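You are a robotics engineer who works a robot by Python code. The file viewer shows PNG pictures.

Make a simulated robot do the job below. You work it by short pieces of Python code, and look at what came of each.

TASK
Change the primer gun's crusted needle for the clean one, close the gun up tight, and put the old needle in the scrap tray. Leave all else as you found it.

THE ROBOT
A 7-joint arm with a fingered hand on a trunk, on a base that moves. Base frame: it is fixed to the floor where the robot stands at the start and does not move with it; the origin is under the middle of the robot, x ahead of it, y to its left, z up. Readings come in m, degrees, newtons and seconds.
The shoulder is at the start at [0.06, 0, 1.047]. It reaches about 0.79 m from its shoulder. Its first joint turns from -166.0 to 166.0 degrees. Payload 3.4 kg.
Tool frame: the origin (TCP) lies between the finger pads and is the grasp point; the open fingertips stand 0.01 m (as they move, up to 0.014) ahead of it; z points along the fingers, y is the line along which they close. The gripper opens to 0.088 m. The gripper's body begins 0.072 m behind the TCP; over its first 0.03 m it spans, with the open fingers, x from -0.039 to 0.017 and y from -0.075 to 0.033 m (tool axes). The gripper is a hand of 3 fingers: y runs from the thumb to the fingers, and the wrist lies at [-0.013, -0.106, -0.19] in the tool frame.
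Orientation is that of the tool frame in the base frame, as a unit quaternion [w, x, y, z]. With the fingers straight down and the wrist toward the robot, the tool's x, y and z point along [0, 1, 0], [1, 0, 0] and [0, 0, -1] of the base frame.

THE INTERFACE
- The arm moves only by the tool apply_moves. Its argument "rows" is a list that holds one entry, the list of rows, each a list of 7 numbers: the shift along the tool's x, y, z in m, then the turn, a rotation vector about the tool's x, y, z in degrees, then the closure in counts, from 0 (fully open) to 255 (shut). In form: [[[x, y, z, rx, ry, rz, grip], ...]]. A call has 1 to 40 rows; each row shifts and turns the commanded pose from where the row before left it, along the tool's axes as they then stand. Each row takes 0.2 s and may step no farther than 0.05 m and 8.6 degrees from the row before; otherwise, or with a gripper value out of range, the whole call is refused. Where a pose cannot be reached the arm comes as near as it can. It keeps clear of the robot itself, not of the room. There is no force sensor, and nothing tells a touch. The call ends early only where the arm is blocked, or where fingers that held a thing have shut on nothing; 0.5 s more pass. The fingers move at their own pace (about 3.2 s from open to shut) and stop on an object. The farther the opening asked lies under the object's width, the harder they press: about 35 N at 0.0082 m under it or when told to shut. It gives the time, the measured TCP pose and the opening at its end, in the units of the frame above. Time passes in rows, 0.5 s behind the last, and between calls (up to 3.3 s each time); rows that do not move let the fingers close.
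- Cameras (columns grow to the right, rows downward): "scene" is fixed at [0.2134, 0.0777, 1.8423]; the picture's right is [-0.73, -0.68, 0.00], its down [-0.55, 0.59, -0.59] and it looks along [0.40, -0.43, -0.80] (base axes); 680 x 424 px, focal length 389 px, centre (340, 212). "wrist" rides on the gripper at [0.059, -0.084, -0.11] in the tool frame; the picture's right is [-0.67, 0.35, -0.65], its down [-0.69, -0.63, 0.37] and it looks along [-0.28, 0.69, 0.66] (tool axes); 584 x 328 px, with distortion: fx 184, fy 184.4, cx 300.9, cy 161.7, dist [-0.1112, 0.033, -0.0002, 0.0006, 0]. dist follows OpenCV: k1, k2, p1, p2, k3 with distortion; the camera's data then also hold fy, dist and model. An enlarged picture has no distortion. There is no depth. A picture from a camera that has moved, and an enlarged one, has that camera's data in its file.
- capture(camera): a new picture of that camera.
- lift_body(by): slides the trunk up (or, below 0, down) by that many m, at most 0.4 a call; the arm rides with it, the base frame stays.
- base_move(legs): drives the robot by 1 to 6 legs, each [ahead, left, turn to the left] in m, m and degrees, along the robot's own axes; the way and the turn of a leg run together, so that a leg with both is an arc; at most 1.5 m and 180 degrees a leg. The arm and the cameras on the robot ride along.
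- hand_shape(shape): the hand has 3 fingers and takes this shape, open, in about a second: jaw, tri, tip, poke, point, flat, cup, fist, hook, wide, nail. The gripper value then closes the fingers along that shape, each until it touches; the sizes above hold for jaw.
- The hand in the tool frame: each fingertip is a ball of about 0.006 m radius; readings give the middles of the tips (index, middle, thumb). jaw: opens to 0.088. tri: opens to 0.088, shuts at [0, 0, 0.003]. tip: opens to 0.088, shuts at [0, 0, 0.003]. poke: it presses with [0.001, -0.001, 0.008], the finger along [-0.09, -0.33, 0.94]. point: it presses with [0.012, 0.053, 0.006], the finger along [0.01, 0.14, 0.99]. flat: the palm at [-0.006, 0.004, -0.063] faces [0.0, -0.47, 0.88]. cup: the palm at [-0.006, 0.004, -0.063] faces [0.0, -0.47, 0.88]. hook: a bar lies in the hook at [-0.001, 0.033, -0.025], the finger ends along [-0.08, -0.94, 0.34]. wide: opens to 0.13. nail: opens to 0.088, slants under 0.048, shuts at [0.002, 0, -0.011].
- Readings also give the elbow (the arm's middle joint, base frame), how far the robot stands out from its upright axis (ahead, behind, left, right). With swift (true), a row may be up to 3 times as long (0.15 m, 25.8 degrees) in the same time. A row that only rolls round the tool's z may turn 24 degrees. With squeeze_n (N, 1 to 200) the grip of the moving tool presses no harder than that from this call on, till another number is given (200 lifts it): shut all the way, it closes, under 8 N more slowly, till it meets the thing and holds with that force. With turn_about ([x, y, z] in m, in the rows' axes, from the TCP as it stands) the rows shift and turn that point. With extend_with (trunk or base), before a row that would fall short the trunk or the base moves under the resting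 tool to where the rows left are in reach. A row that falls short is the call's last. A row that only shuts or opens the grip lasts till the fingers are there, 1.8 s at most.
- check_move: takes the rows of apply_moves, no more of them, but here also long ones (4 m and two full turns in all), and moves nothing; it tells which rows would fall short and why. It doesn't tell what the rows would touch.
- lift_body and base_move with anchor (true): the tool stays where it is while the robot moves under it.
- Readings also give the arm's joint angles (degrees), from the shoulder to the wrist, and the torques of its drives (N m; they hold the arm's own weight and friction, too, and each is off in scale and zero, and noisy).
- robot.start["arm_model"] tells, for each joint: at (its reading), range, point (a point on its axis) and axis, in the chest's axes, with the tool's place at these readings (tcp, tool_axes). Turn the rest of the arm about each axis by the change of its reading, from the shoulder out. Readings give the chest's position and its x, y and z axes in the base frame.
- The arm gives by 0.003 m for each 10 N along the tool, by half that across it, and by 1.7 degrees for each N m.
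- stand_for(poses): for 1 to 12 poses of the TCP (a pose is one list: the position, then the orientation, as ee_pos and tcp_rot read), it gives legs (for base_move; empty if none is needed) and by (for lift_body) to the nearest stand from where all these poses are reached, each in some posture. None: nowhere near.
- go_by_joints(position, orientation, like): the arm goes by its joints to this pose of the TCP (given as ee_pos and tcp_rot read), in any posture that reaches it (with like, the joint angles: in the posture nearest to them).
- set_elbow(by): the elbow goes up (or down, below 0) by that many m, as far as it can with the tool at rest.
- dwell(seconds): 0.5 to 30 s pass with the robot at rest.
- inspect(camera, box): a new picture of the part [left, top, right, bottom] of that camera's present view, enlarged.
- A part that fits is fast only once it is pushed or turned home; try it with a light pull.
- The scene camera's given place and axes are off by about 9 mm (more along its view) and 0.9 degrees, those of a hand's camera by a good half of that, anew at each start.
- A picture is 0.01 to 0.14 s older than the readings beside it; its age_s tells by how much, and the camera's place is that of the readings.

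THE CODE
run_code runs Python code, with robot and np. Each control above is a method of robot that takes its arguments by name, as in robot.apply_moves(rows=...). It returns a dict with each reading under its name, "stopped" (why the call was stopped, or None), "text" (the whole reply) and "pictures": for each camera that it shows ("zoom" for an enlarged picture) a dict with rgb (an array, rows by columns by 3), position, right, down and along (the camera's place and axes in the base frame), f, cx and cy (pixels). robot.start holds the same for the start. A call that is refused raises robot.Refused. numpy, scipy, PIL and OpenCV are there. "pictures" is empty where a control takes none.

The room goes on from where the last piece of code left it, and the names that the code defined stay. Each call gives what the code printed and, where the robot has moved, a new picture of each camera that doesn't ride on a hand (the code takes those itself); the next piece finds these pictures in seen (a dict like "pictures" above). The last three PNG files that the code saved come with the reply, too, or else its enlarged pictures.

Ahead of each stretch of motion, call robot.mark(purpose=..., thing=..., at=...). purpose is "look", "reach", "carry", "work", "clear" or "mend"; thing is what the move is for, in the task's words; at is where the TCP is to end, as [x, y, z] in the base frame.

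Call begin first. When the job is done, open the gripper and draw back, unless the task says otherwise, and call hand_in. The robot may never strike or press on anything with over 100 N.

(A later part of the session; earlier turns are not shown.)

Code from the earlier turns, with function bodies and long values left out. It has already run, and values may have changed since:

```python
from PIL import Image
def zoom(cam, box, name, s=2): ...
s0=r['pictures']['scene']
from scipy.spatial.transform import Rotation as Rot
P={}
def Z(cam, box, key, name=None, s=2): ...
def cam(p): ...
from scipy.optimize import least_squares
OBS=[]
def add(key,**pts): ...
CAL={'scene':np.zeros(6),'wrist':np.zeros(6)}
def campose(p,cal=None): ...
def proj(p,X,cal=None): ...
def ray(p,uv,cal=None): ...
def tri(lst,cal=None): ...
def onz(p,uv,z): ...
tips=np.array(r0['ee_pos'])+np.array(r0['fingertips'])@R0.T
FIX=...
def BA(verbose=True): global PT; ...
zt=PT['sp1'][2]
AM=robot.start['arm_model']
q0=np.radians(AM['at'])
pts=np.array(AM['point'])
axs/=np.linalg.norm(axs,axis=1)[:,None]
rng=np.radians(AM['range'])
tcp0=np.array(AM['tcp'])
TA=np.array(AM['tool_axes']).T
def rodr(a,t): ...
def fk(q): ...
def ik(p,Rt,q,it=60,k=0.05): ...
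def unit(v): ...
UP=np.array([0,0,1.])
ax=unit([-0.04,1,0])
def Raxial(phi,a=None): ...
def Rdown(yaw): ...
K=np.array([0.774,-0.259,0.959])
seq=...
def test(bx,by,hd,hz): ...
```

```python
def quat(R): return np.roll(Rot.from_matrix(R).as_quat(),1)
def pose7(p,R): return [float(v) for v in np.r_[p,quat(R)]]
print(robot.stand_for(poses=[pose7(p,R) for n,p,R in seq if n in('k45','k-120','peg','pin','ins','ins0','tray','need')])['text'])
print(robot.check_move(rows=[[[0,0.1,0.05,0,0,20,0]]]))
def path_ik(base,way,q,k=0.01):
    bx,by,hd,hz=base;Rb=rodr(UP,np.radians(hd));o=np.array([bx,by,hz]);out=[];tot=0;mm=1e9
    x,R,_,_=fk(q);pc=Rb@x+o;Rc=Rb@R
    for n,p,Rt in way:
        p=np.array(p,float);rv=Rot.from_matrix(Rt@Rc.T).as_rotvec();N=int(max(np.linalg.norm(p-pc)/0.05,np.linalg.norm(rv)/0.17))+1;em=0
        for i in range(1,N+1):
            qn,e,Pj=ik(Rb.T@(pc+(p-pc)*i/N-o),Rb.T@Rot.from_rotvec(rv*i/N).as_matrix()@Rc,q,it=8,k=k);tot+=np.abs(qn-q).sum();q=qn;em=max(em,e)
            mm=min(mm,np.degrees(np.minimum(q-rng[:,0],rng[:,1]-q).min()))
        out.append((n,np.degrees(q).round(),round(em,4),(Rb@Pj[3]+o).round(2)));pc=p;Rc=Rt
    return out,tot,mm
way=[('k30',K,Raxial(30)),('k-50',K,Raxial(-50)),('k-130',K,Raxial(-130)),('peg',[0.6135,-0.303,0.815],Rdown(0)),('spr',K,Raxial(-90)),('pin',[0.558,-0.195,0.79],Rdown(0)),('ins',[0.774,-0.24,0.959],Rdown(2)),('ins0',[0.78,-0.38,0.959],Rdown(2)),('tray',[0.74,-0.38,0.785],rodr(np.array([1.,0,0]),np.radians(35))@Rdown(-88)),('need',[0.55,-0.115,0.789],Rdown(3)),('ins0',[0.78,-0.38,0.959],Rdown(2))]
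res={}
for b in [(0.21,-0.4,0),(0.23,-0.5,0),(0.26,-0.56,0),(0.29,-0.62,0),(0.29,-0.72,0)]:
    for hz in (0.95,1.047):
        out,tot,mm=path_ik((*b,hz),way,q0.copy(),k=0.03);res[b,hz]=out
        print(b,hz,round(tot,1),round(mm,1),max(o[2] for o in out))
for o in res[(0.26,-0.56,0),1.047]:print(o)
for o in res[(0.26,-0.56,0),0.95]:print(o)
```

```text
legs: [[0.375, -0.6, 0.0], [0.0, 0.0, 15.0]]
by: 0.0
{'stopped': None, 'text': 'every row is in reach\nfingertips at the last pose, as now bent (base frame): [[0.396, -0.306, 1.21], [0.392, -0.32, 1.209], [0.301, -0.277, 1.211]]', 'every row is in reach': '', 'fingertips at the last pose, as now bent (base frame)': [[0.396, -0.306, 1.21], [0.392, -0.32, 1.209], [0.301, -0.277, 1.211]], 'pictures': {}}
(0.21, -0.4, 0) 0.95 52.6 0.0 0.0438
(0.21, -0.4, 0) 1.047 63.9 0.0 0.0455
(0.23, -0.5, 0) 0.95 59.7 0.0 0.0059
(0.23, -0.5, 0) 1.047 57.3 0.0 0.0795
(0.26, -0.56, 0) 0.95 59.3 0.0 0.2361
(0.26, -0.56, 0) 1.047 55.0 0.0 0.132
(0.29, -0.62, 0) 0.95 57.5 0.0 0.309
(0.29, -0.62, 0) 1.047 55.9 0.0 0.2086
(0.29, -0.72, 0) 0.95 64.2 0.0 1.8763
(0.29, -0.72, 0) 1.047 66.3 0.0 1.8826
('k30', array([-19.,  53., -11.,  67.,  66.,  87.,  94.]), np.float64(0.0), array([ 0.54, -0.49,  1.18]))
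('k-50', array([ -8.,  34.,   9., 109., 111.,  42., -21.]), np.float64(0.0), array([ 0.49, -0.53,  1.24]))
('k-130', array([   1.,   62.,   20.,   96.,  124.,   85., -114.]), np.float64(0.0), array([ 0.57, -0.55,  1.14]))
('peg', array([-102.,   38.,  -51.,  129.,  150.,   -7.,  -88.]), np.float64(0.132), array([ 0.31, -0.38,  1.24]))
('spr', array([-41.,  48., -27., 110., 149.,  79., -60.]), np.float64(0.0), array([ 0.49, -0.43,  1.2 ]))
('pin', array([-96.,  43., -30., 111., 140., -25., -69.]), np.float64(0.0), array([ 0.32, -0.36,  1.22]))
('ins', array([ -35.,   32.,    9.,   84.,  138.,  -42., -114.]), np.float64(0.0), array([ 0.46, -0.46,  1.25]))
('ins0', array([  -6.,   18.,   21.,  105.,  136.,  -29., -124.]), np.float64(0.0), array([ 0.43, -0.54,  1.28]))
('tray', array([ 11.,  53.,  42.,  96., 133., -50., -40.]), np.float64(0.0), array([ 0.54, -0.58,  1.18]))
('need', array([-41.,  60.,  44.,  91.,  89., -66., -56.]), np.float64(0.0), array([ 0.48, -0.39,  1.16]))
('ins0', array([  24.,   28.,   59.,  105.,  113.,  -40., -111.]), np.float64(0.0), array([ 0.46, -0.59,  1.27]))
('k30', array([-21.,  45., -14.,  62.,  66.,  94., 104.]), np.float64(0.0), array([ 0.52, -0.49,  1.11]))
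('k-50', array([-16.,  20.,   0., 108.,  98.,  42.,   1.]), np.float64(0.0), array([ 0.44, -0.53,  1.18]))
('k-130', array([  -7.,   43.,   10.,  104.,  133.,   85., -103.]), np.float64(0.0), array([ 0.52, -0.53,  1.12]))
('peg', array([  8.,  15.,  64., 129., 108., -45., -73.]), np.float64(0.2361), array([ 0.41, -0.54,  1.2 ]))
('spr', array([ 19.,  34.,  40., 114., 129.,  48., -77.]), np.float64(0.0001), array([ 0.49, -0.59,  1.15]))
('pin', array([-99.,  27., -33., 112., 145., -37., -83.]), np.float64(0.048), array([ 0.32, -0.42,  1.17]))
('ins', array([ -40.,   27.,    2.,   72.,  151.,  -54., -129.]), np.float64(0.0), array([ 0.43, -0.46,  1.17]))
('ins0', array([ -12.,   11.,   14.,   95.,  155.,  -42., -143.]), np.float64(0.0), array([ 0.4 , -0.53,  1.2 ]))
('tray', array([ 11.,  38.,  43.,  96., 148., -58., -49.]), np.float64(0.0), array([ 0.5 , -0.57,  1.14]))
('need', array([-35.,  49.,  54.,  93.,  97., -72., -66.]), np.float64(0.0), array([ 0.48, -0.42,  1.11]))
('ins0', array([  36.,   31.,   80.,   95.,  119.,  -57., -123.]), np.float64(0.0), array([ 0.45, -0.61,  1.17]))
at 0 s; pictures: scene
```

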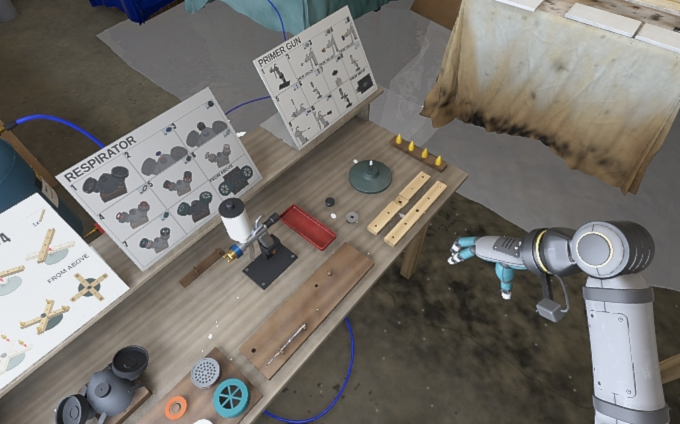

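```python
for yw in (50,90):
  way=[('k30',K,Raxial(30)),('k-50',K,Raxial(-50)),('k-130',K,Raxial(-130)),('out',K+[0,-0.06,0],Raxial(-90)),('peg',[0.6135,-0.303,0.815],Rdown(yw)),('spr',K,Raxial(-90)),('pin',[0.558,-0.195,0.79],Rdown(yw)),('ins',[0.774,-0.24,0.959],Rdown(2)),('ins0',[0.78,-0.38,0.959],Rdown(2)),('tray',[0.74,-0.38,0.785],rodr(np.array([1.,0,0]),np.radians(35))@Rdown(-88)),('need',[0.55,-0.115,0.789],Rdown(3)),('ins0',[0.78,-0.38,0.959],Rdown(2))]
  for hz in (0.95,1.047):
    out,tot,mm=path_ik((0.26,-0.56,0,hz),way,q0.copy(),k=0.03);print(yw,hz,round(tot,1),round(mm,1))
    for o in out:print('  ',*o)
```

```text
50 0.95 47.5 8.5
   k30 [-21.  45. -14.  62.  66.  94. 104.] 0.0 [ 0.52 -0.49  1.11]
   k-50 [-16.  20.   0. 108.  98.  42.   1.] 0.0 [ 0.44 -0.53  1.18]
   k-130 [  -7.   43.   10.  104.  133.   85. -103.] 0.0 [ 0.52 -0.53  1.12]
   out [  9.  26.  19. 117. 123.  61. -64.] 0.0 [ 0.47 -0.57  1.17]
   peg [-12.   4.  24. 133.  45.  10. -57.] 0.0 [ 0.37 -0.54  1.21]
   spr [ 12.  31.  33. 114. 130.  51. -74.] 0.0 [ 0.48 -0.58  1.16]
   pin [ -26.   18.   34.  124.  104.  -13. -104.] 0.0 [ 0.41 -0.5   1.19]
   ins [  -9.   35.   50.   72.  121.  -64. -116.] 0.0 [ 0.48 -0.51  1.15]
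   ins0 [  31.   22.   68.   95.  130.  -50. -128.] 0.0 [ 0.43 -0.59  1.19]
   tray [ 25.  50.  64.  96. 129. -67. -38.] 0.0 [ 0.52 -0.62  1.11]
   need [-33.  52.  58.  93.  94. -75. -66.] 0.0 [ 0.49 -0.42  1.1 ]
   ins0 [  37.   34.   83.   95.  114.  -59. -121.] 0.0 [ 0.46 -0.62  1.16]
50 1.047 52.3 10.7
   k30 [-19.  53. -11.  67.  66.  87.  94.] 0.0 [ 0.54 -0.49  1.18]
   k-50 [ -8.  34.   9. 109. 111.  42. -21.] 0.0 [ 0.49 -0.53  1.24]
   k-130 [   1.   62.   20.   96.  124.   85. -114.] 0.0 [ 0.57 -0.55  1.14]
   out [ 20.  48.  30. 114. 119.  60. -83.] 0.0 [ 0.53 -0.62  1.2 ]
   peg [ -38.   22.   -3.  134.  143.   15. -155.] 0.0 [ 0.43 -0.48  1.27]
   spr [  1.  46.  20. 110. 132.  62. -82.] 0.0 [ 0.53 -0.55  1.2 ]
   pin [ -83.   36.  -27.  123.  153.   14. -137.] 0.0 [ 0.36 -0.39  1.24]
   ins [ -31.   32.   14.   84.  134.  -43. -113.] 0.0 [ 0.46 -0.47  1.25]
   ins0 [  -3.   19.   25.  105.  134.  -30. -123.] 0.0 [ 0.43 -0.54  1.28]
   tray [ 12.  53.  43.  96. 131. -51. -39.] 0.0 [ 0.54 -0.58  1.18]
   need [-41.  60.  45.  91.  88. -66. -56.] 0.0 [ 0.49 -0.39  1.16]
   ins0 [  24.   29.   59.  105.  113.  -41. -111.] 0.0 [ 0.46 -0.59  1.27]
90 0.95 46.8 8.5
   k30 [-21.  45. -14.  62.  66.  94. 104.] 0.0 [ 0.52 -0.49  1.11]
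   k-50 [-16.  20.   0. 108.  98.  42.   1.] 0.0 [ 0.44 -0.53  1.18]
   k-130 [  -7.   43.   10.  104.  133.   85. -103.] 0.0 [ 0.52 -0.53  1.12]
   out [  9.  26.  19. 117. 123.  61. -64.] 0.0 [ 0.47 -0.57  1.17]
   peg [ -3.  15.  26. 121.  47.  38. -99.] 0.0 [ 0.42 -0.54  1.19]
   spr [ 23.  36.  45. 114. 128.  46. -79.] 0.0 [ 0.49 -0.6   1.15]
   pin [-15.  24.  34. 117.  38.  21. -79.] 0.0 [ 0.44 -0.51  1.18]
   ins [-57.  29. -24.  72. -13.  51.  43.] 0.0 [ 0.42 -0.44  1.16]
   ins0 [-48.  12. -26.  95. -12.  40.  29.] 0.0 [ 0.39 -0.51  1.2 ]
   tray [-46.  34. -31.  96.  18.  55.  98.] 0.0 [ 0.45 -0.45  1.15]
   need [-94.  38. -27.  93. -28.  43.  91.] 0.0 [ 0.32 -0.37  1.14]
   ins0 [-52.  12. -31.  95. -10.  40.  28.] 0.0 [ 0.39 -0.51  1.2 ]
90 1.047 49.9 19.3
   k30 [-19.  53. -11.  67.  66.  87.  94.] 0.0 [ 0.54 -0.49  1.18]
   k-50 [ -8.  34.   9. 109. 111.  42. -21.] 0.0 [ 0.49 -0.53  1.24]
   k-130 [   1.   62.   20.   96.  124.   85. -114.] 0.0 [ 0.57 -0.55  1.14]
   out [ 20.  48.  30. 114. 119.  60. -83.] 0.0 [ 0.53 -0.62  1.2 ]
   peg [   4.   34.   33.  121.   50.   22. -114.] 0.0 [ 0.49 -0.55  1.25]
   spr [  34.   70.   59.  110.  121.   37. -106.] 0.0 [ 0.54 -0.68  1.12]
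   pin [ -12.   44.   37.  115.   48.    6. -101.] 0.0 [ 0.51 -0.5   1.22]
   ins [-83.  50. -64.  84.  33.  39.  20.] 0.0 [ 0.38 -0.36  1.2 ]
   ins0 [-76.  30. -62. 105.  29.  26.   1.] 0.0 [ 0.39 -0.43  1.26]
   tray [-59.  57. -50.  96.  51.  52.  78.] 0.0 [ 0.46 -0.37  1.17]
   need [-110.   63.  -50.   91.   12.   31.   71.] 0.0 [ 0.26 -0.32  1.15]
   ins0 [-61.  22. -42. 105.   1.  23.  23.] 0.0 [ 0.4  -0.47  1.28]
at 0 s; pictures: none, as the robot has not moved
```

```python
robot.mark(purpose='reach',thing="primer gun's rear knob",at=[0.507,-0.853,1.19])
r=robot.base_move(legs=[[0.26,-0.56,0]]);print(r['text'])
if r['stopped'] is None:
    r=robot.lift_body(by=-0.07);print(r['text'])
last=r
r=robot.capture(camera='wrist');Image.fromarray(r['pictures']['wrist']['rgb']).resize((1168,656),Image.BICUBIC).save('a.png')
```

```text
t: 3.5
ee_pos: [0.5092, -0.8462, 1.2624]
tcp_rot: [0.001, 0.707, 0.707, 0.001]
opening: 0.0875
shape: jaw
fingertips: [[0.0047, 0.0482, 0.0024], [-0.0091, 0.0501, 0.0031], [-0.0007, -0.0493, 0.0007]]
joint angles: [-41.4, -35.1, -67.7, 67.3, -13.5, 92.5, -36.7]
joint torques: [0.78, 4.58, 2.98, -3.21, 0.26, -0.39, 0.02]
elbow: [0.2404, -0.6679, 1.2701]
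trunk travel left (down, up): [-0.52, 0.07]
robot x, y, heading: [0.2642, -0.5537, 0.2]
stands out: [0.311, 0.273, 0.28, 0.356]
chest position: [0.26, -0.5518, 1.0474]
chest axes: [[1.0, 0.0027, 0.0012], [-0.0027, 1.0, -0.0004], [-0.0012, 0.0004, 1.0]]
t: 4.8
ee_pos: [0.5091, -0.8455, 1.1905]
tcp_rot: [0.001, 0.707, 0.707, 0.001]
opening: 0.0875
shape: jaw
fingertips: [[0.0047, 0.0482, 0.0024], [-0.0091, 0.0501, 0.0031], [-0.0007, -0.0493, 0.0007]]
joint angles: [-41.6, -35.1, -67.7, 67.1, -13.5, 92.6, -36.6]
joint torques: [0.19, 5.08, 2.6, -3.53, 0.21, -0.3, 0.03]
elbow: [0.2405, -0.6698, 1.1984]
trunk travel left (down, up): [-0.45, 0.14]
robot x, y, heading: [0.2641, -0.5534, 0.1]
stands out: [0.311, 0.273, 0.28, 0.356]
chest position: [0.2607, -0.5523, 0.9765]
chest axes: [[1.0, 0.0026, 0.0008], [-0.0026, 1.0, 0.0], [-0.0008, 0.0, 1.0]]
at 5 s; pictures: scene, a.png
```

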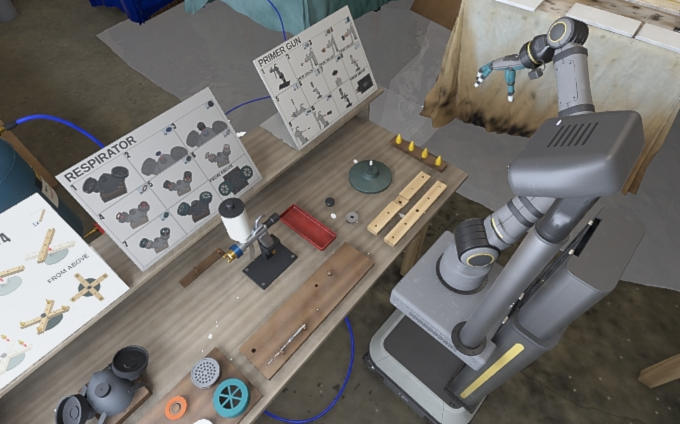

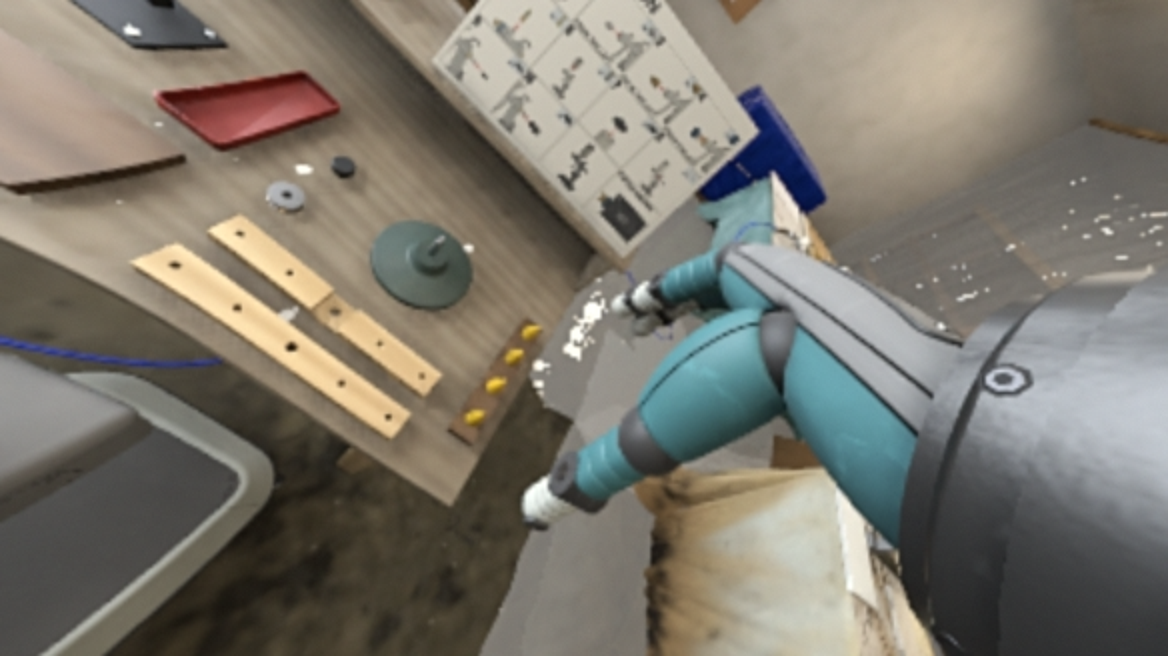

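```python
Z('wrist',[30,0,180,115],'w1a')
Z('wrist',[215,0,310,90],'w1sheet')
Z('scene',[465,55,545,110],'s1hand')
def Rof(r): return Rot.from_quat(np.roll(r['tcp_rot'],-1)).as_matrix()
def tipsof(r): return np.array(r['ee_pos'])+np.array(r['fingertips'])@Rof(r).T
def pred(key):
    H,W=P[key]['rgb'].shape[:2];s=P[key]['s'];o,R=campose(P[key])
    print(key,{n:tuple(int(v) for v in proj(key,X).round()) for n,X in PT.items() if (X-o)@R[:,2]>0 and 0<proj(key,X)[0]<W*s and 0<proj(key,X)[1]<H*s})
pred('w1a');print(proj('s1hand',tipsof(last)));tips1=tipsof(last)
print(last['ee_pos'],last['tcp_rot'],cam(P['w1a']))
```

```text
w1a {'bolt1': (375, 107), 'cBR': (477, 421), 'cFR': (70, 524), 'sp10': (312, 559), 'sp6': (243, 183), 'sp7': (417, 346), 'sp8': (628, 440), 'sp9': (527, 480)}
[[264.1796 466.793 ]
 [294.9731 430.9061]
 [786.0876 681.8697]]
[0.5091, -0.8455, 1.1905] [0.001, 0.707, 0.707, 0.001] {'position': array([ 0.4254, -0.7884,  1.3017]), 'right': array([ 0.3479, -0.6699,  0.6559]), 'down': array([-0.6268, -0.6865, -0.3687]), 'along': array([ 0.6972, -0.2828, -0.6587]), 'f': 468.6, 'cx': 825.4, 'cy': 452.3, 'age_s': 0.117, 's': 2, 'cam': 'wrist'}
at 5 s; pictures: w1a.png, w1sheet.png, s1hand.png
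```

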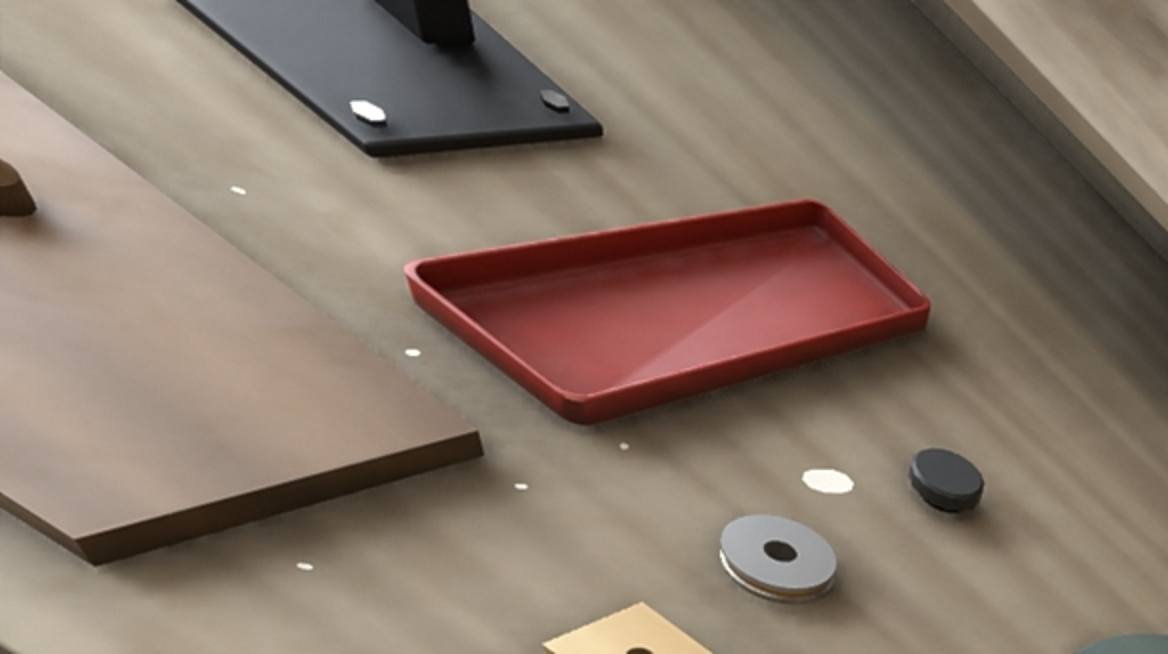

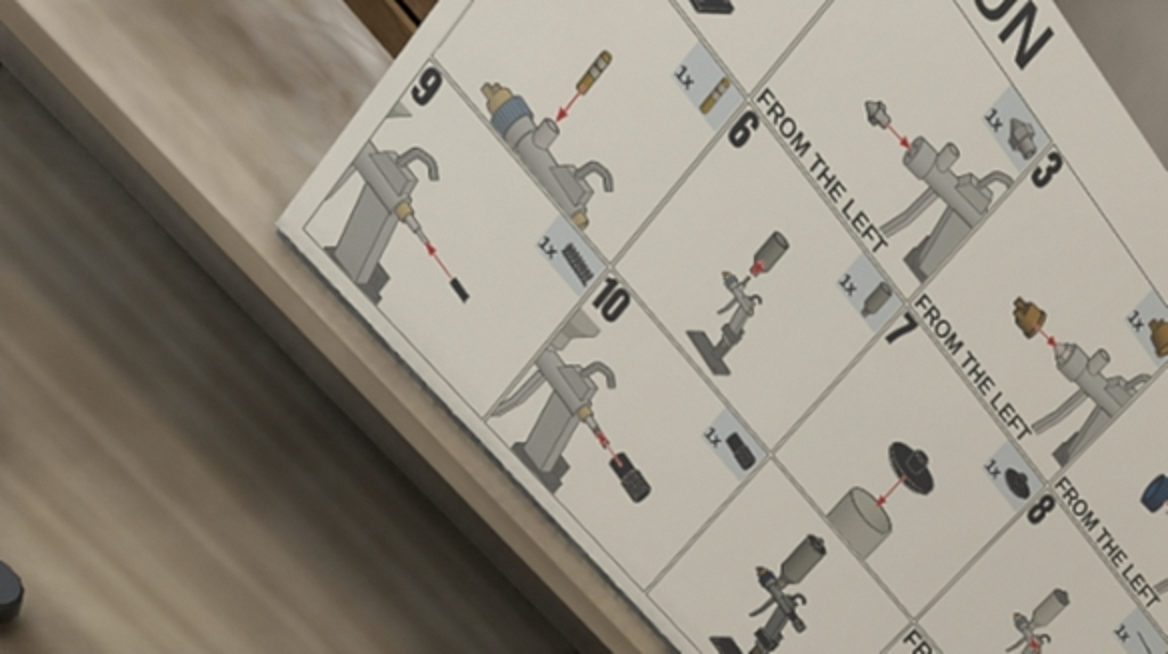

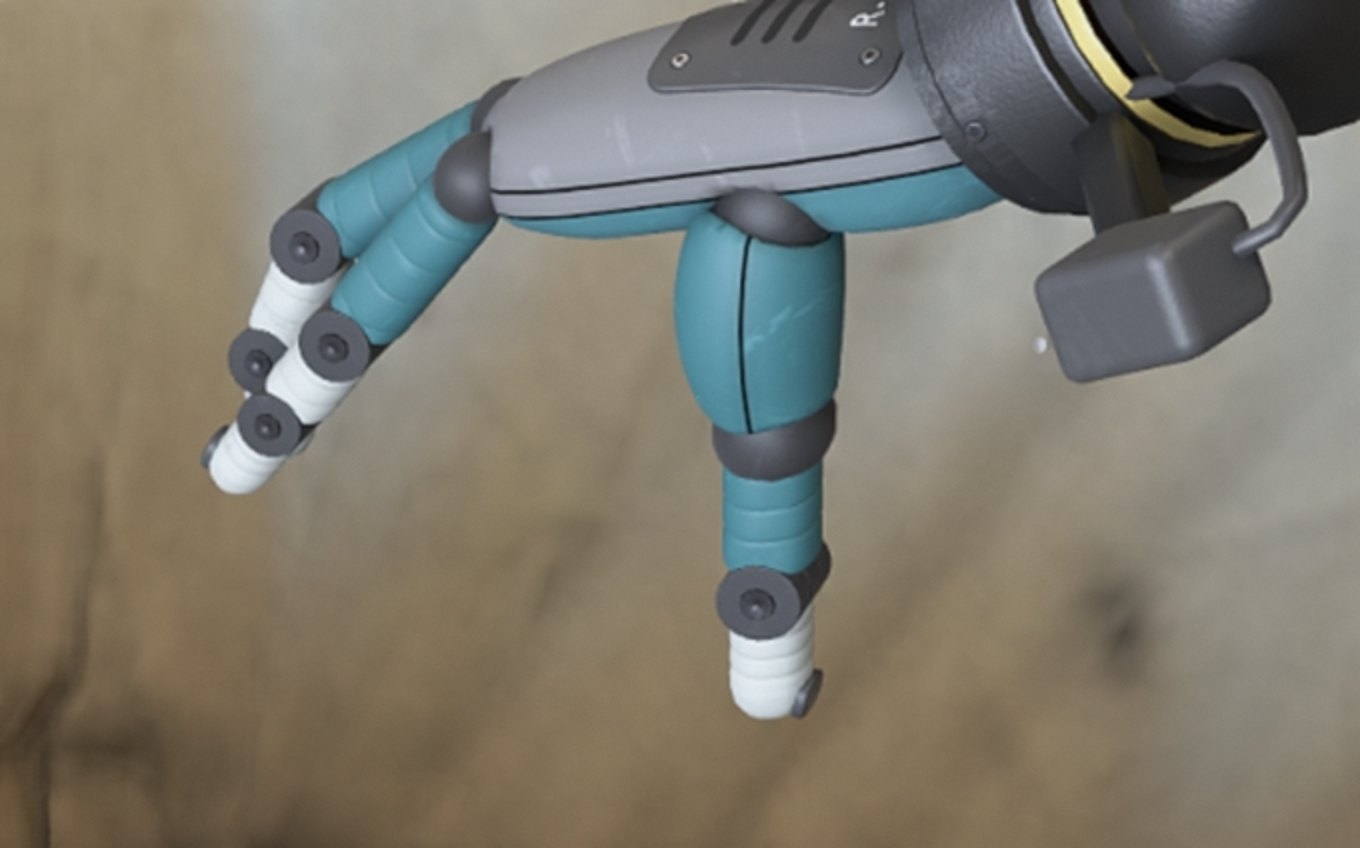

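```python
add('w1a',bolt1=(367,110),cBR=(477,432),cFR=(76,541),sp10=(305,566),sp6=(238,190),sp7=(413,352.5),sp8=(624,446),sp9=(521,486.5),sp11=(828,481),wash=(780,551))
add('w0peg',sp11=(851,370),wash=(869,467))
FIX+=[('s1hand',tips1[0],(238,465),0.001),('s1hand',tips1[2],(768,682),0.001)]
POFF={}
def pid(p): return tuple(np.round(p['position'],4))
def campose(p,cal=None):
    cal=cal or {**CAL,**POFF}
    c=cal[p['cam']]
    if p['cam']=='wrist': c=c+cal.get(pid(p),0)
    if 'R' not in p:
        R=np.array([p['right'],p['down'],p['along']]).T
        U,_,Vt=np.linalg.svd(R); p['R']=U@Vt
    R=p['R']
    return np.array(p['position'])+R@c[:3], R@Rot.from_rotvec(c[3:]).as_matrix()
def BA(verbose=True,sp_=0.0004,sr_=0.08):
    global PT
    names=[n for n in sorted({o[1] for o in OBS}) if len({pid(P[k]) for k,m,uv in OBS if m==n})>1]
    X0=np.array([tri([(k,uv) for k,m,uv in OBS if m==n])[0] for n in names]); ix={n:i for i,n in enumerate(names)}
    ob=[o for o in OBS if o[1] in ix]
    keys=sorted({o[0] for o in ob}); grp={k:([ix[o[1]] for o in ob if o[0]==k],np.array([o[2] for o in ob if o[0]==k])) for k in keys}
    ids=sorted({pid(P[k]) for k in keys if P[k]['cam']=='wrist'});n0=12+6*len(ids)
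    sp=[ix[n] for n in names if n.startswith('sp')]
    def mk(x): return {'scene':x[:6],'wrist':x[6:12],**{d:x[12+6*i:18+6*i] for i,d in enumerate(ids)}}
    def f(x):
        cal=mk(x);X=x[n0:].reshape(-1,3)
        r=[((proj(k,X[i],cal)-uv)/1.0).ravel() for k,(i,uv) in grp.items()]
        r+=[x[:3]/0.007,x[3:6]/np.radians(.6),x[6:9]/0.004,x[9:12]/np.radians(.35),(X[sp,2]-X[sp,2].mean())/0.0002]
        r.append((x[12:n0].reshape(-1,6)/np.r_[[sp_]*3,[np.radians(sr_)]*3]).ravel())
        for k,Xf,uv,sg in FIX:
            r.append((proj(k,Xf,cal)-uv)/(sg*P[k]['f']*P[k]['s']/np.linalg.norm(Xf-P[k]['position'])))
        return np.concatenate(r)
    s=least_squares(f,np.r_[CAL['scene'],CAL['wrist'],np.concatenate([POFF.get(d,np.zeros(6)) for d in ids]),X0.ravel()],x_scale=0.01,loss='soft_l1',f_scale=2,max_nfev=30)
    c=mk(s.x);CAL['scene']=c.pop('scene');CAL['wrist']=c.pop('wrist');POFF.update(c);PT={n:s.x[n0:].reshape(-1,3)[i] for n,i in ix.items()}
    sd=np.sqrt(np.diag(np.linalg.inv(s.jac.T@s.jac)))
    print('cal',CAL,'sd',sd[:12],'cost',s.cost,len(s.fun)-len(s.x));print('poff',[v for v in c.values()])
    for n in names:
        e=[(k,round(float(np.linalg.norm(proj(k,PT[n])-uv)),1)) for k,m,uv in ob if m==n]
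        if verbose or max(v for k,v in e)>2.5 or n in('peg','pin','ntip','ntail','sp1','hole2'): print(n,PT[n],sd[n0+3*ix[n]:n0+3+3*ix[n]],e)
BA(False)
def gunpts():
    print('knob end',tri([('sG',(860,221)),('w0g2',(812,568))]))
    print('body end',tri([('sG',(680,377)),('w0g2',(700,452))]))
    print('nose',tri([('sG',(176,802)),('w0g2',(395,124))]))
gunpts()
CMD=[np.array(last['ee_pos']),Rof(last)];GRIP=0
def interp(p0,R0,p1,R1,dp=0.04,da=7.5,ease=False):
    rv=Rot.from_matrix(R0.T@R1).as_rotvec();p1=np.array(p1,float)
    N=max(1,int(np.ceil(max(np.linalg.norm(p1-p0)/dp,np.degrees(np.linalg.norm(rv))/da)-1e-6)))
    return [(p0+(p1-p0)*i/N,R0@Rot.from_rotvec(rv*i/N).as_matrix()) for i in range(1,N+1)]
def torows(poses,grips):
    p,R=CMD;rows=[]
    if np.isscalar(grips):grips=[grips]*len(poses)
    for (p1,R1),g in zip(poses,grips):
        rows.append([float(round(v,6)) for v in np.r_[R.T@(p1-p),np.degrees(Rot.from_matrix(R.T@R1).as_rotvec())]]+[float(g)]);p,R=p1,R1
    return rows
def chk(poses,g=None):
    print(robot.check_move(rows=[torows(poses,GRIP if g is None else g)])['text'])
def status(r):
    e=np.array(r['ee_pos'])-CMD[0];er=np.degrees(Rot.from_matrix(Rof(r)@CMD[1].T).as_rotvec())
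    print('t',r['t'],'stop',r['stopped'],'pos',r['ee_pos'],'err mm',(e*1000).round(1),'deg',er.round(2),'open',r['opening'],'\n  q',r['joint angles'],'tau',r['joint torques'],'\n  tips',r['fingertips'],'chest',r['chest position'])
def run(poses,g=None,**kw):
    global last,GRIP
    g=GRIP if g is None else g
    r=robot.apply_moves(rows=[torows(poses,g)],**kw);last=r
    CMD[0],CMD[1]=np.array(poses[-1][0]),np.array(poses[-1][1]);GRIP=g if np.isscalar(g) else g[-1]
    status(r)
    if r['stopped']: print(r['text'])
    return r
def line(p,R=None,start=None,**kw):
    s=start or CMD
    return interp(s[0],s[1],p,s[1] if R is None else R,**kw)
def curve(ctrl,R1,N=None,start=None,r0=0.,r1=1.,dp=0.04,da=7.5):
    from math import comb
    s=start or CMD;C=np.array([s[0]]+[np.array(c,float) for c in ctrl]);n=len(C)-1
    t=np.linspace(0,1,600);B=sum(comb(n,i)*(t**i*(1-t)**(n-i))[:,None]*C[i] for i in range(n+1))
    rv=Rot.from_matrix(s[1].T@R1).as_rotvec();u=np.clip((t-r0)/(r1-r0),0,1)
    c=np.r_[0,np.cumsum(np.maximum(np.linalg.norm(np.diff(B,axis=0),axis=1)/dp,np.diff(u)*np.degrees(np.linalg.norm(rv))/da))]
    N=N or int(np.ceil(c[-1]));out=[]
    for k in range(1,N+1):
        i=min(len(t)-1,np.searchsorted(c,c[-1]*k/N-1e-12));out.append((B[i],s[1]@Rot.from_rotvec(rv*u[i]).as_matrix()))
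    return out
```

```text
cal {'scene': array([ 0.0044,  0.0047,  0.005 ,  0.0029, -0.0045,  0.0062]), 'wrist': array([-0.0014,  0.001 , -0.0007, -0.0098, -0.0028,  0.0043])} sd [0.0023 0.002  0.0021 0.0023 0.0025 0.0021 0.0007 0.0009 0.0014 0.0023 0.0021 0.0021] cost 18.924463230498723 66
poff [array([-0.    ,  0.0001, -0.    , -0.0005, -0.    , -0.0002]), array([ 0.    , -0.    ,  0.    ,  0.0001, -0.0001,  0.0004])]
hole2 [ 0.6161 -0.2486  0.7752] [0.002  0.0014 0.0022] [('sB', 0.1), ('w0peg', 0.2)]
ntail [ 0.552  -0.1399  0.7894] [0.0019 0.0014 0.002 ] [('sA', 0.6), ('w0needle', 0.8)]
ntip [0.5458 0.0065 0.7892] [0.002  0.0017 0.002 ] [('sA', 0.2), ('w0needle', 0.3)]
peg [ 0.6138 -0.3046  0.7898] [0.002  0.0014 0.0022] [('sB', 0.7), ('w0peg', 1.5)]
pin [ 0.5593 -0.1963  0.7852] [0.0019 0.0014 0.0021] [('sP', 0.4), ('w0peg', 0.8)]
sp1 [0.7534 0.0192 0.7586] [0.0026 0.0018 0.0019] [('sA', 0.1), ('w0gun', 0.2)]
knob end (array([ 0.7746, -0.2702,  0.9611]), [np.float64(0.04), np.float64(0.04)])
body end (array([ 0.7732, -0.2222,  0.9599]), [np.float64(0.06), np.float64(0.06)])
nose (array([ 0.7703, -0.0983,  0.9586]), [np.float64(0.26), np.float64(0.26)])
at 5 s; pictures: none, as the robot has not moved
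```

```python
KE=np.array([0.7746,-0.2702,0.960]);ax=unit([-0.035,1,0])
pre=KE-0.04*ax
path=curve([[0.62,-0.62,1.13],[0.77,-0.45,0.99],pre],Raxial(40))
print(len(path));chk(path)
p2_=path+[(KE+0.01*ax,Raxial(40))]+[(KE+0.01*ax,Raxial(f)) for f in range(20,-141,-20)]
print(len(p2_));chk(p2_)
def sim(poses,k=0.02,every=3):
    q=np.radians(last['joint angles']);o=np.array(last['chest position']);Rb=np.array(last['chest axes']).T
    for i,(p,R) in enumerate(poses):
        q,e,Pj=ik(Rb.T@(p-o),Rb.T@R,q,it=10,k=k)
        if i%every==0 or i==len(poses)-1: print(i,p.round(3),np.degrees(q).round(),round(e,4),'el',(Rb@Pj[3]+o).round(2),'wr',(Rb@Pj[5]+o).round(2),'cam',(p+R@[0.059,-0.084,-0.11]).round(2))
sim(p2_)
```

```text
20
every row is in reach
fingertips at the last pose, as now bent (base frame): [[0.748, -0.309, 0.92], [0.737, -0.309, 0.928], [0.808, -0.308, 0.999]]
30
every row is in reach
fingertips at the last pose, as now bent (base frame): [[0.802, -0.257, 1.001], [0.813, -0.256, 0.993], [0.742, -0.261, 0.923]]
0 [ 0.526 -0.812  1.181] [-34. -30. -63.  74. -11.  91. -29.] 0.0 el [ 0.24 -0.64  1.21] wr [ 0.44 -0.82  1.38] cam [ 0.46 -0.75  1.3 ]
3 [ 0.579 -0.716  1.146] [-25. -16. -50.  83.  -6.  92.  -5.] 0.0 el [ 0.29 -0.6   1.23] wr [ 0.54 -0.74  1.36] cam [ 0.56 -0.66  1.28]
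6 [ 0.632 -0.628  1.106] [-25.   1. -45.  81.   4.  98.  17.] 0.0 el [ 0.36 -0.56  1.24] wr [ 0.64 -0.67  1.32] cam [ 0.66 -0.59  1.25]
9 [ 0.682 -0.545  1.064] [-22.  19. -41.  72.  20. 106.  36.] 0.0 el [ 0.43 -0.53  1.21] wr [ 0.73 -0.62  1.26] cam [ 0.75 -0.53  1.2 ]
12 [ 0.725 -0.469  1.024] [-16.  34. -32.  62.  35. 113.  59.] 0.0 el [ 0.49 -0.52  1.18] wr [ 0.8  -0.58  1.2 ] cam [ 0.83 -0.49  1.13]
15 [ 0.757 -0.397  0.989] [-11.  45. -19.  55.  47. 112.  83.] 0.0 el [ 0.53 -0.52  1.14] wr [ 0.84 -0.54  1.13] cam [ 0.87 -0.46  1.07]
18 [ 0.774 -0.331  0.965] [ -8.  49.  -7.  58.  56. 104. 103.] 0.0 el [ 0.54 -0.52  1.12] wr [ 0.85 -0.51  1.07] cam [ 0.88 -0.43  1.  ]
21 [ 0.774 -0.26   0.96 ] [-12.  40.   0.  72.  56.  81.  93.] 0.0 el [ 0.51 -0.51  1.15] wr [ 0.81 -0.45  1.06] cam [ 0.86 -0.37  1.02]
24 [ 0.774 -0.26   0.96 ] [ -4.  23.  12. 107.  86.  41.  14.] 0.0 el [ 0.45 -0.54  1.2 ] wr [ 0.7  -0.45  1.03] cam [ 0.77 -0.37  1.06]
27 [ 0.774 -0.26   0.96 ] [ -2.  35.  15. 113. 134.  67. -82.] 0.0 el [ 0.5  -0.54  1.17] wr [ 0.68 -0.45  0.93] cam [ 0.69 -0.37  1.  ]
29 [ 0.774 -0.26   0.96 ] [   0.   52.   17.   98.  125.   89. -115.] 0.0 el [ 0.55 -0.54  1.11] wr [ 0.72 -0.45  0.87] cam [ 0.68 -0.37  0.93]
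at 5 s; pictures: scene
```

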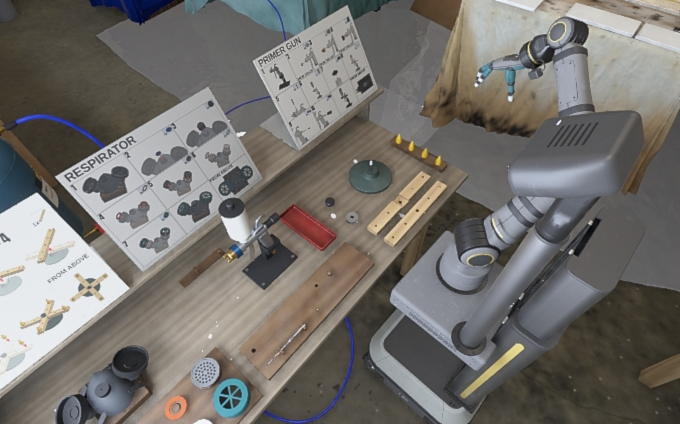

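```python
path=curve([[0.62,-0.62,1.13],[0.75,-0.43,0.99],pre],Raxial(30))
robot.mark(purpose='reach',thing="primer gun's rear knob",at=[float(v) for v in KE+0.008*ax])
r=run(path,list(np.linspace(5,115,len(path)).round()))
def wpic(name='a.png'):
    r=robot.capture(camera='wrist');Image.fromarray(r['pictures']['wrist']['rgb']).resize((1168,656),Image.BICUBIC).save(name);return r['pictures']['wrist']
w=wpic()
```

```text
t 9.2 stop None pos [0.7755, -0.3104, 0.9596] err mm [-0.5 -0.2 -0.4] deg [0.19 0.18 0.29] open 0.0478 
  q [-25.0, 48.2, -32.6, 67.5, 75.0, 103.4, 93.6] tau [0.02, -12.41, -1.78, -4.26, 0.52, 0.29, -0.08] 
  tips [[0.0054, 0.0292, 0.0026], [-0.0088, 0.0307, 0.0032], [-0.0003, -0.03, 0.0018]] chest [0.2612, -0.5515, 0.9767]
at 9 s; pictures: scene, a.png
```

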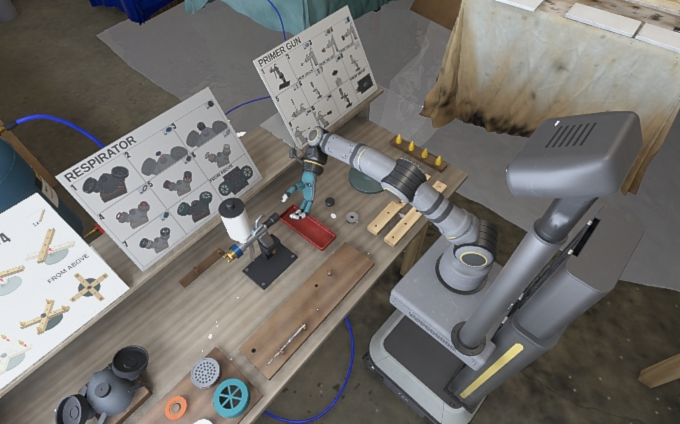

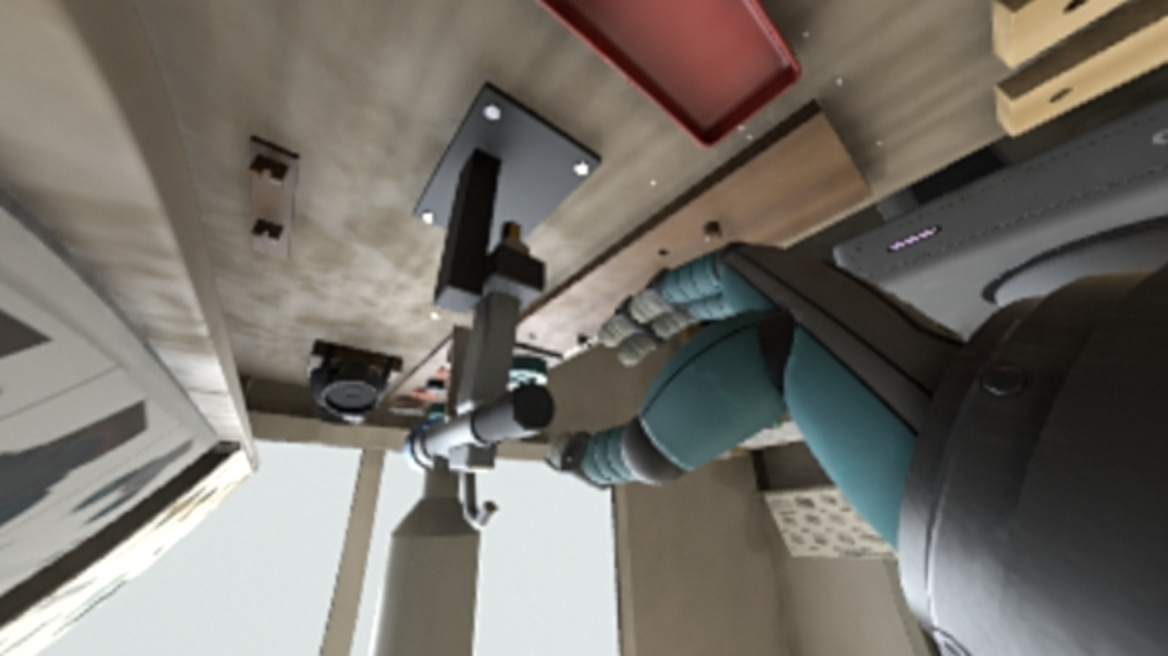

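```python
Z('wrist',[310,5,460,135],'w2a');pred('w2a')
Z('wrist',[195,30,345,170],'w2b');pred('w2b')
Z('wrist',[195,180,300,245],'w2g')
r2=last
```

```text
w2a {'bolt1': (136, 409), 'cBR': (718, 253), 'cFR': (833, 461), 'hole2': (318, 610), 'peg': (439, 575), 'sp10': (859, 330), 'sp6': (300, 444), 'sp7': (511, 306), 'sp8': (691, 52), 'sp9': (767, 174)}
w2b {'bolt1': (699, 265), 'bolt2': (526, 446), 'bolt3': (350, 363), 'cBL': (525, 640), 'hole1': (589, 640), 'hole2': (875, 459), 'ntail': (798, 609), 'peg': (991, 425), 'pin': (865, 561), 'sp1': (359, 559), 'sp2': (376, 570), 'sp3': (370, 594), 'sp4': (374, 622), 'sp5': (506, 633), 'sp6': (857, 299), 'sp7': (1060, 166)}
at 9 s; pictures: w2a.png, w2b.png, w2g.png
```

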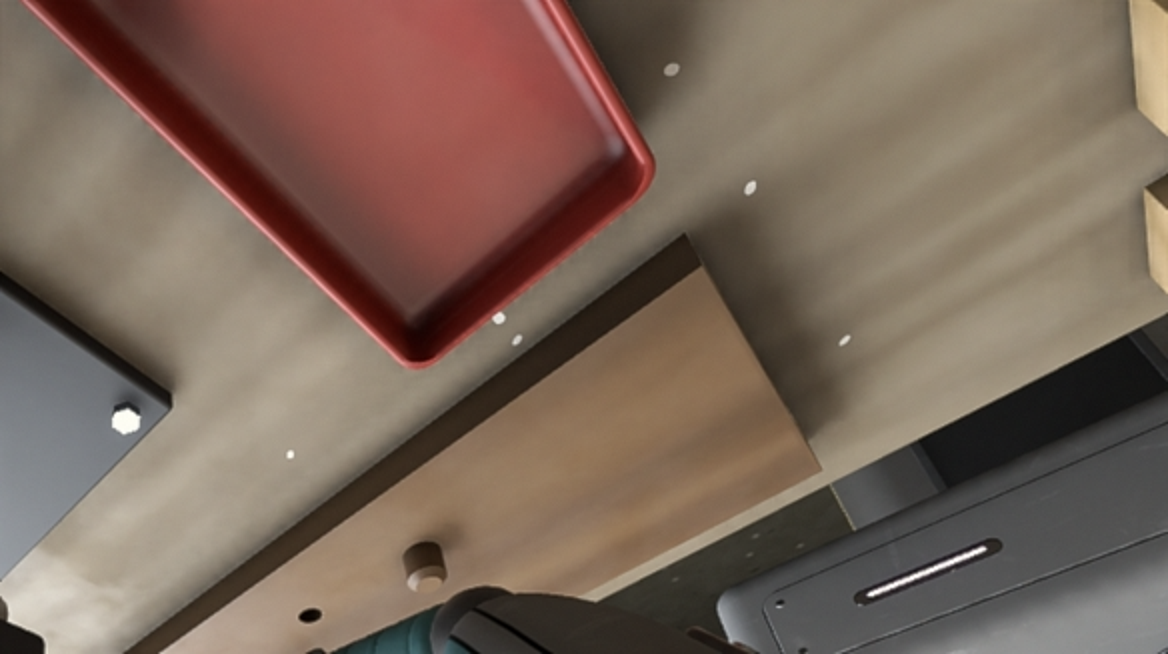

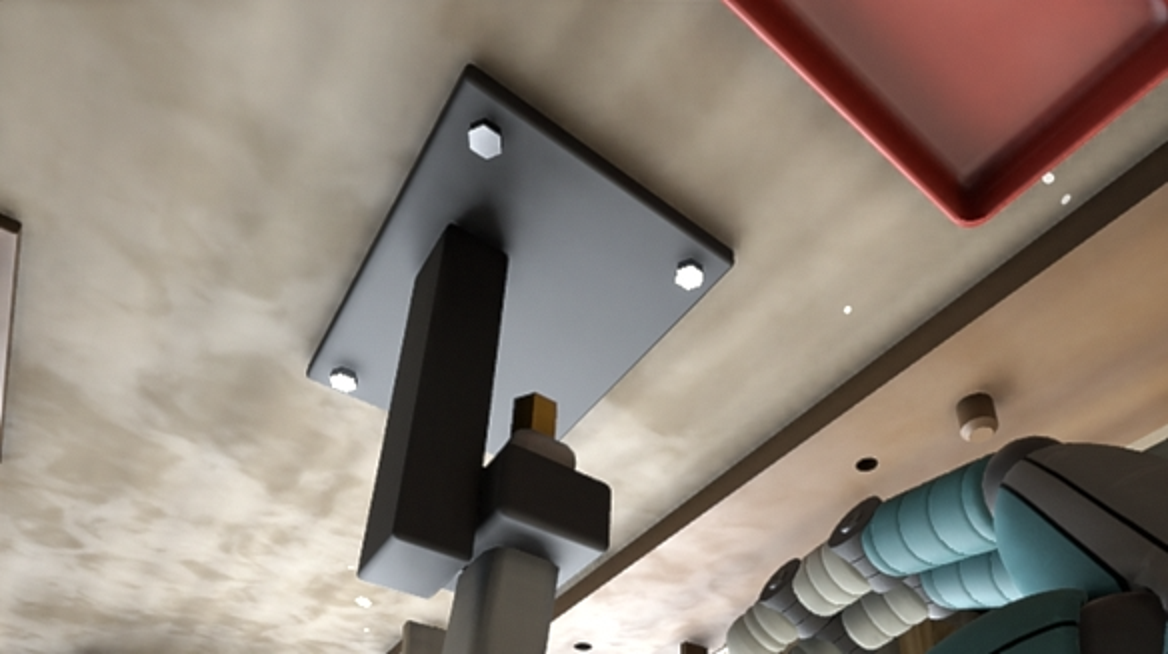

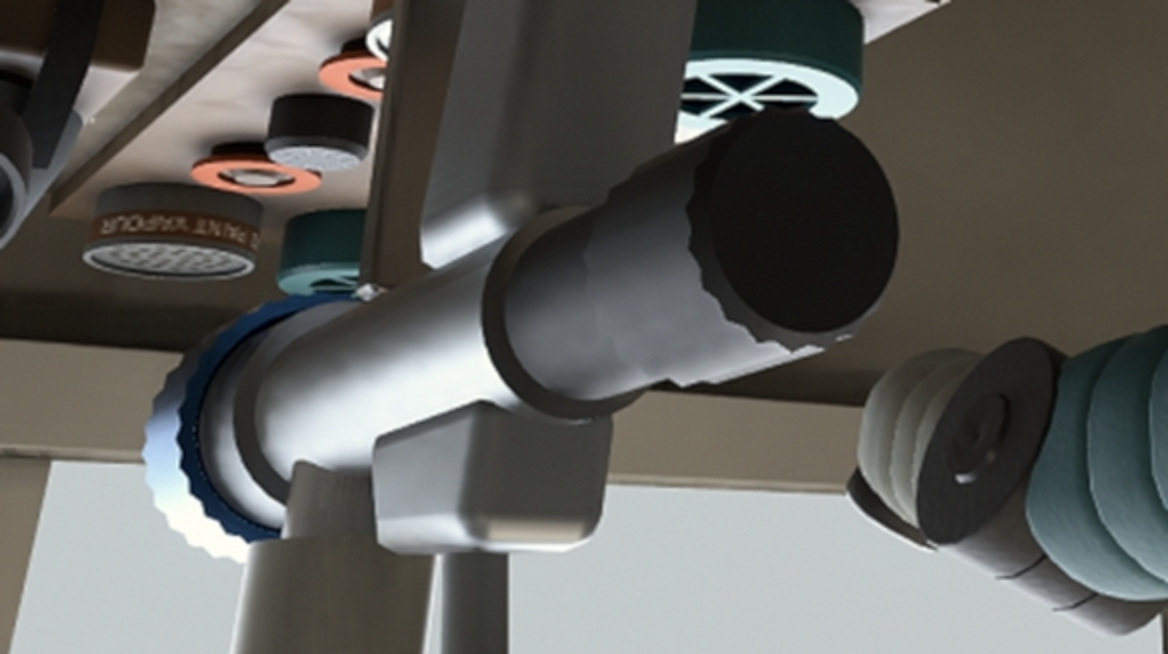

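```python
Z('scene',[255,175,335,235],'s2hand');print(proj('s2hand',tipsof(last)))
Z('wrist',[250,150,350,250],'w2hand');print(proj('w2hand',tipsof(last)))
Z('scene',[215,205,295,270],'sG2')
```

```text
[[625.2935 573.6526]
 [666.0458 592.0755]
 [509.8813 344.0256]]
[[616.0226  98.3883]
 [680.033  157.3565]
 [477.5894 478.5443]]
at 9 s; pictures: s2hand.png, w2hand.png, sG2.png
```

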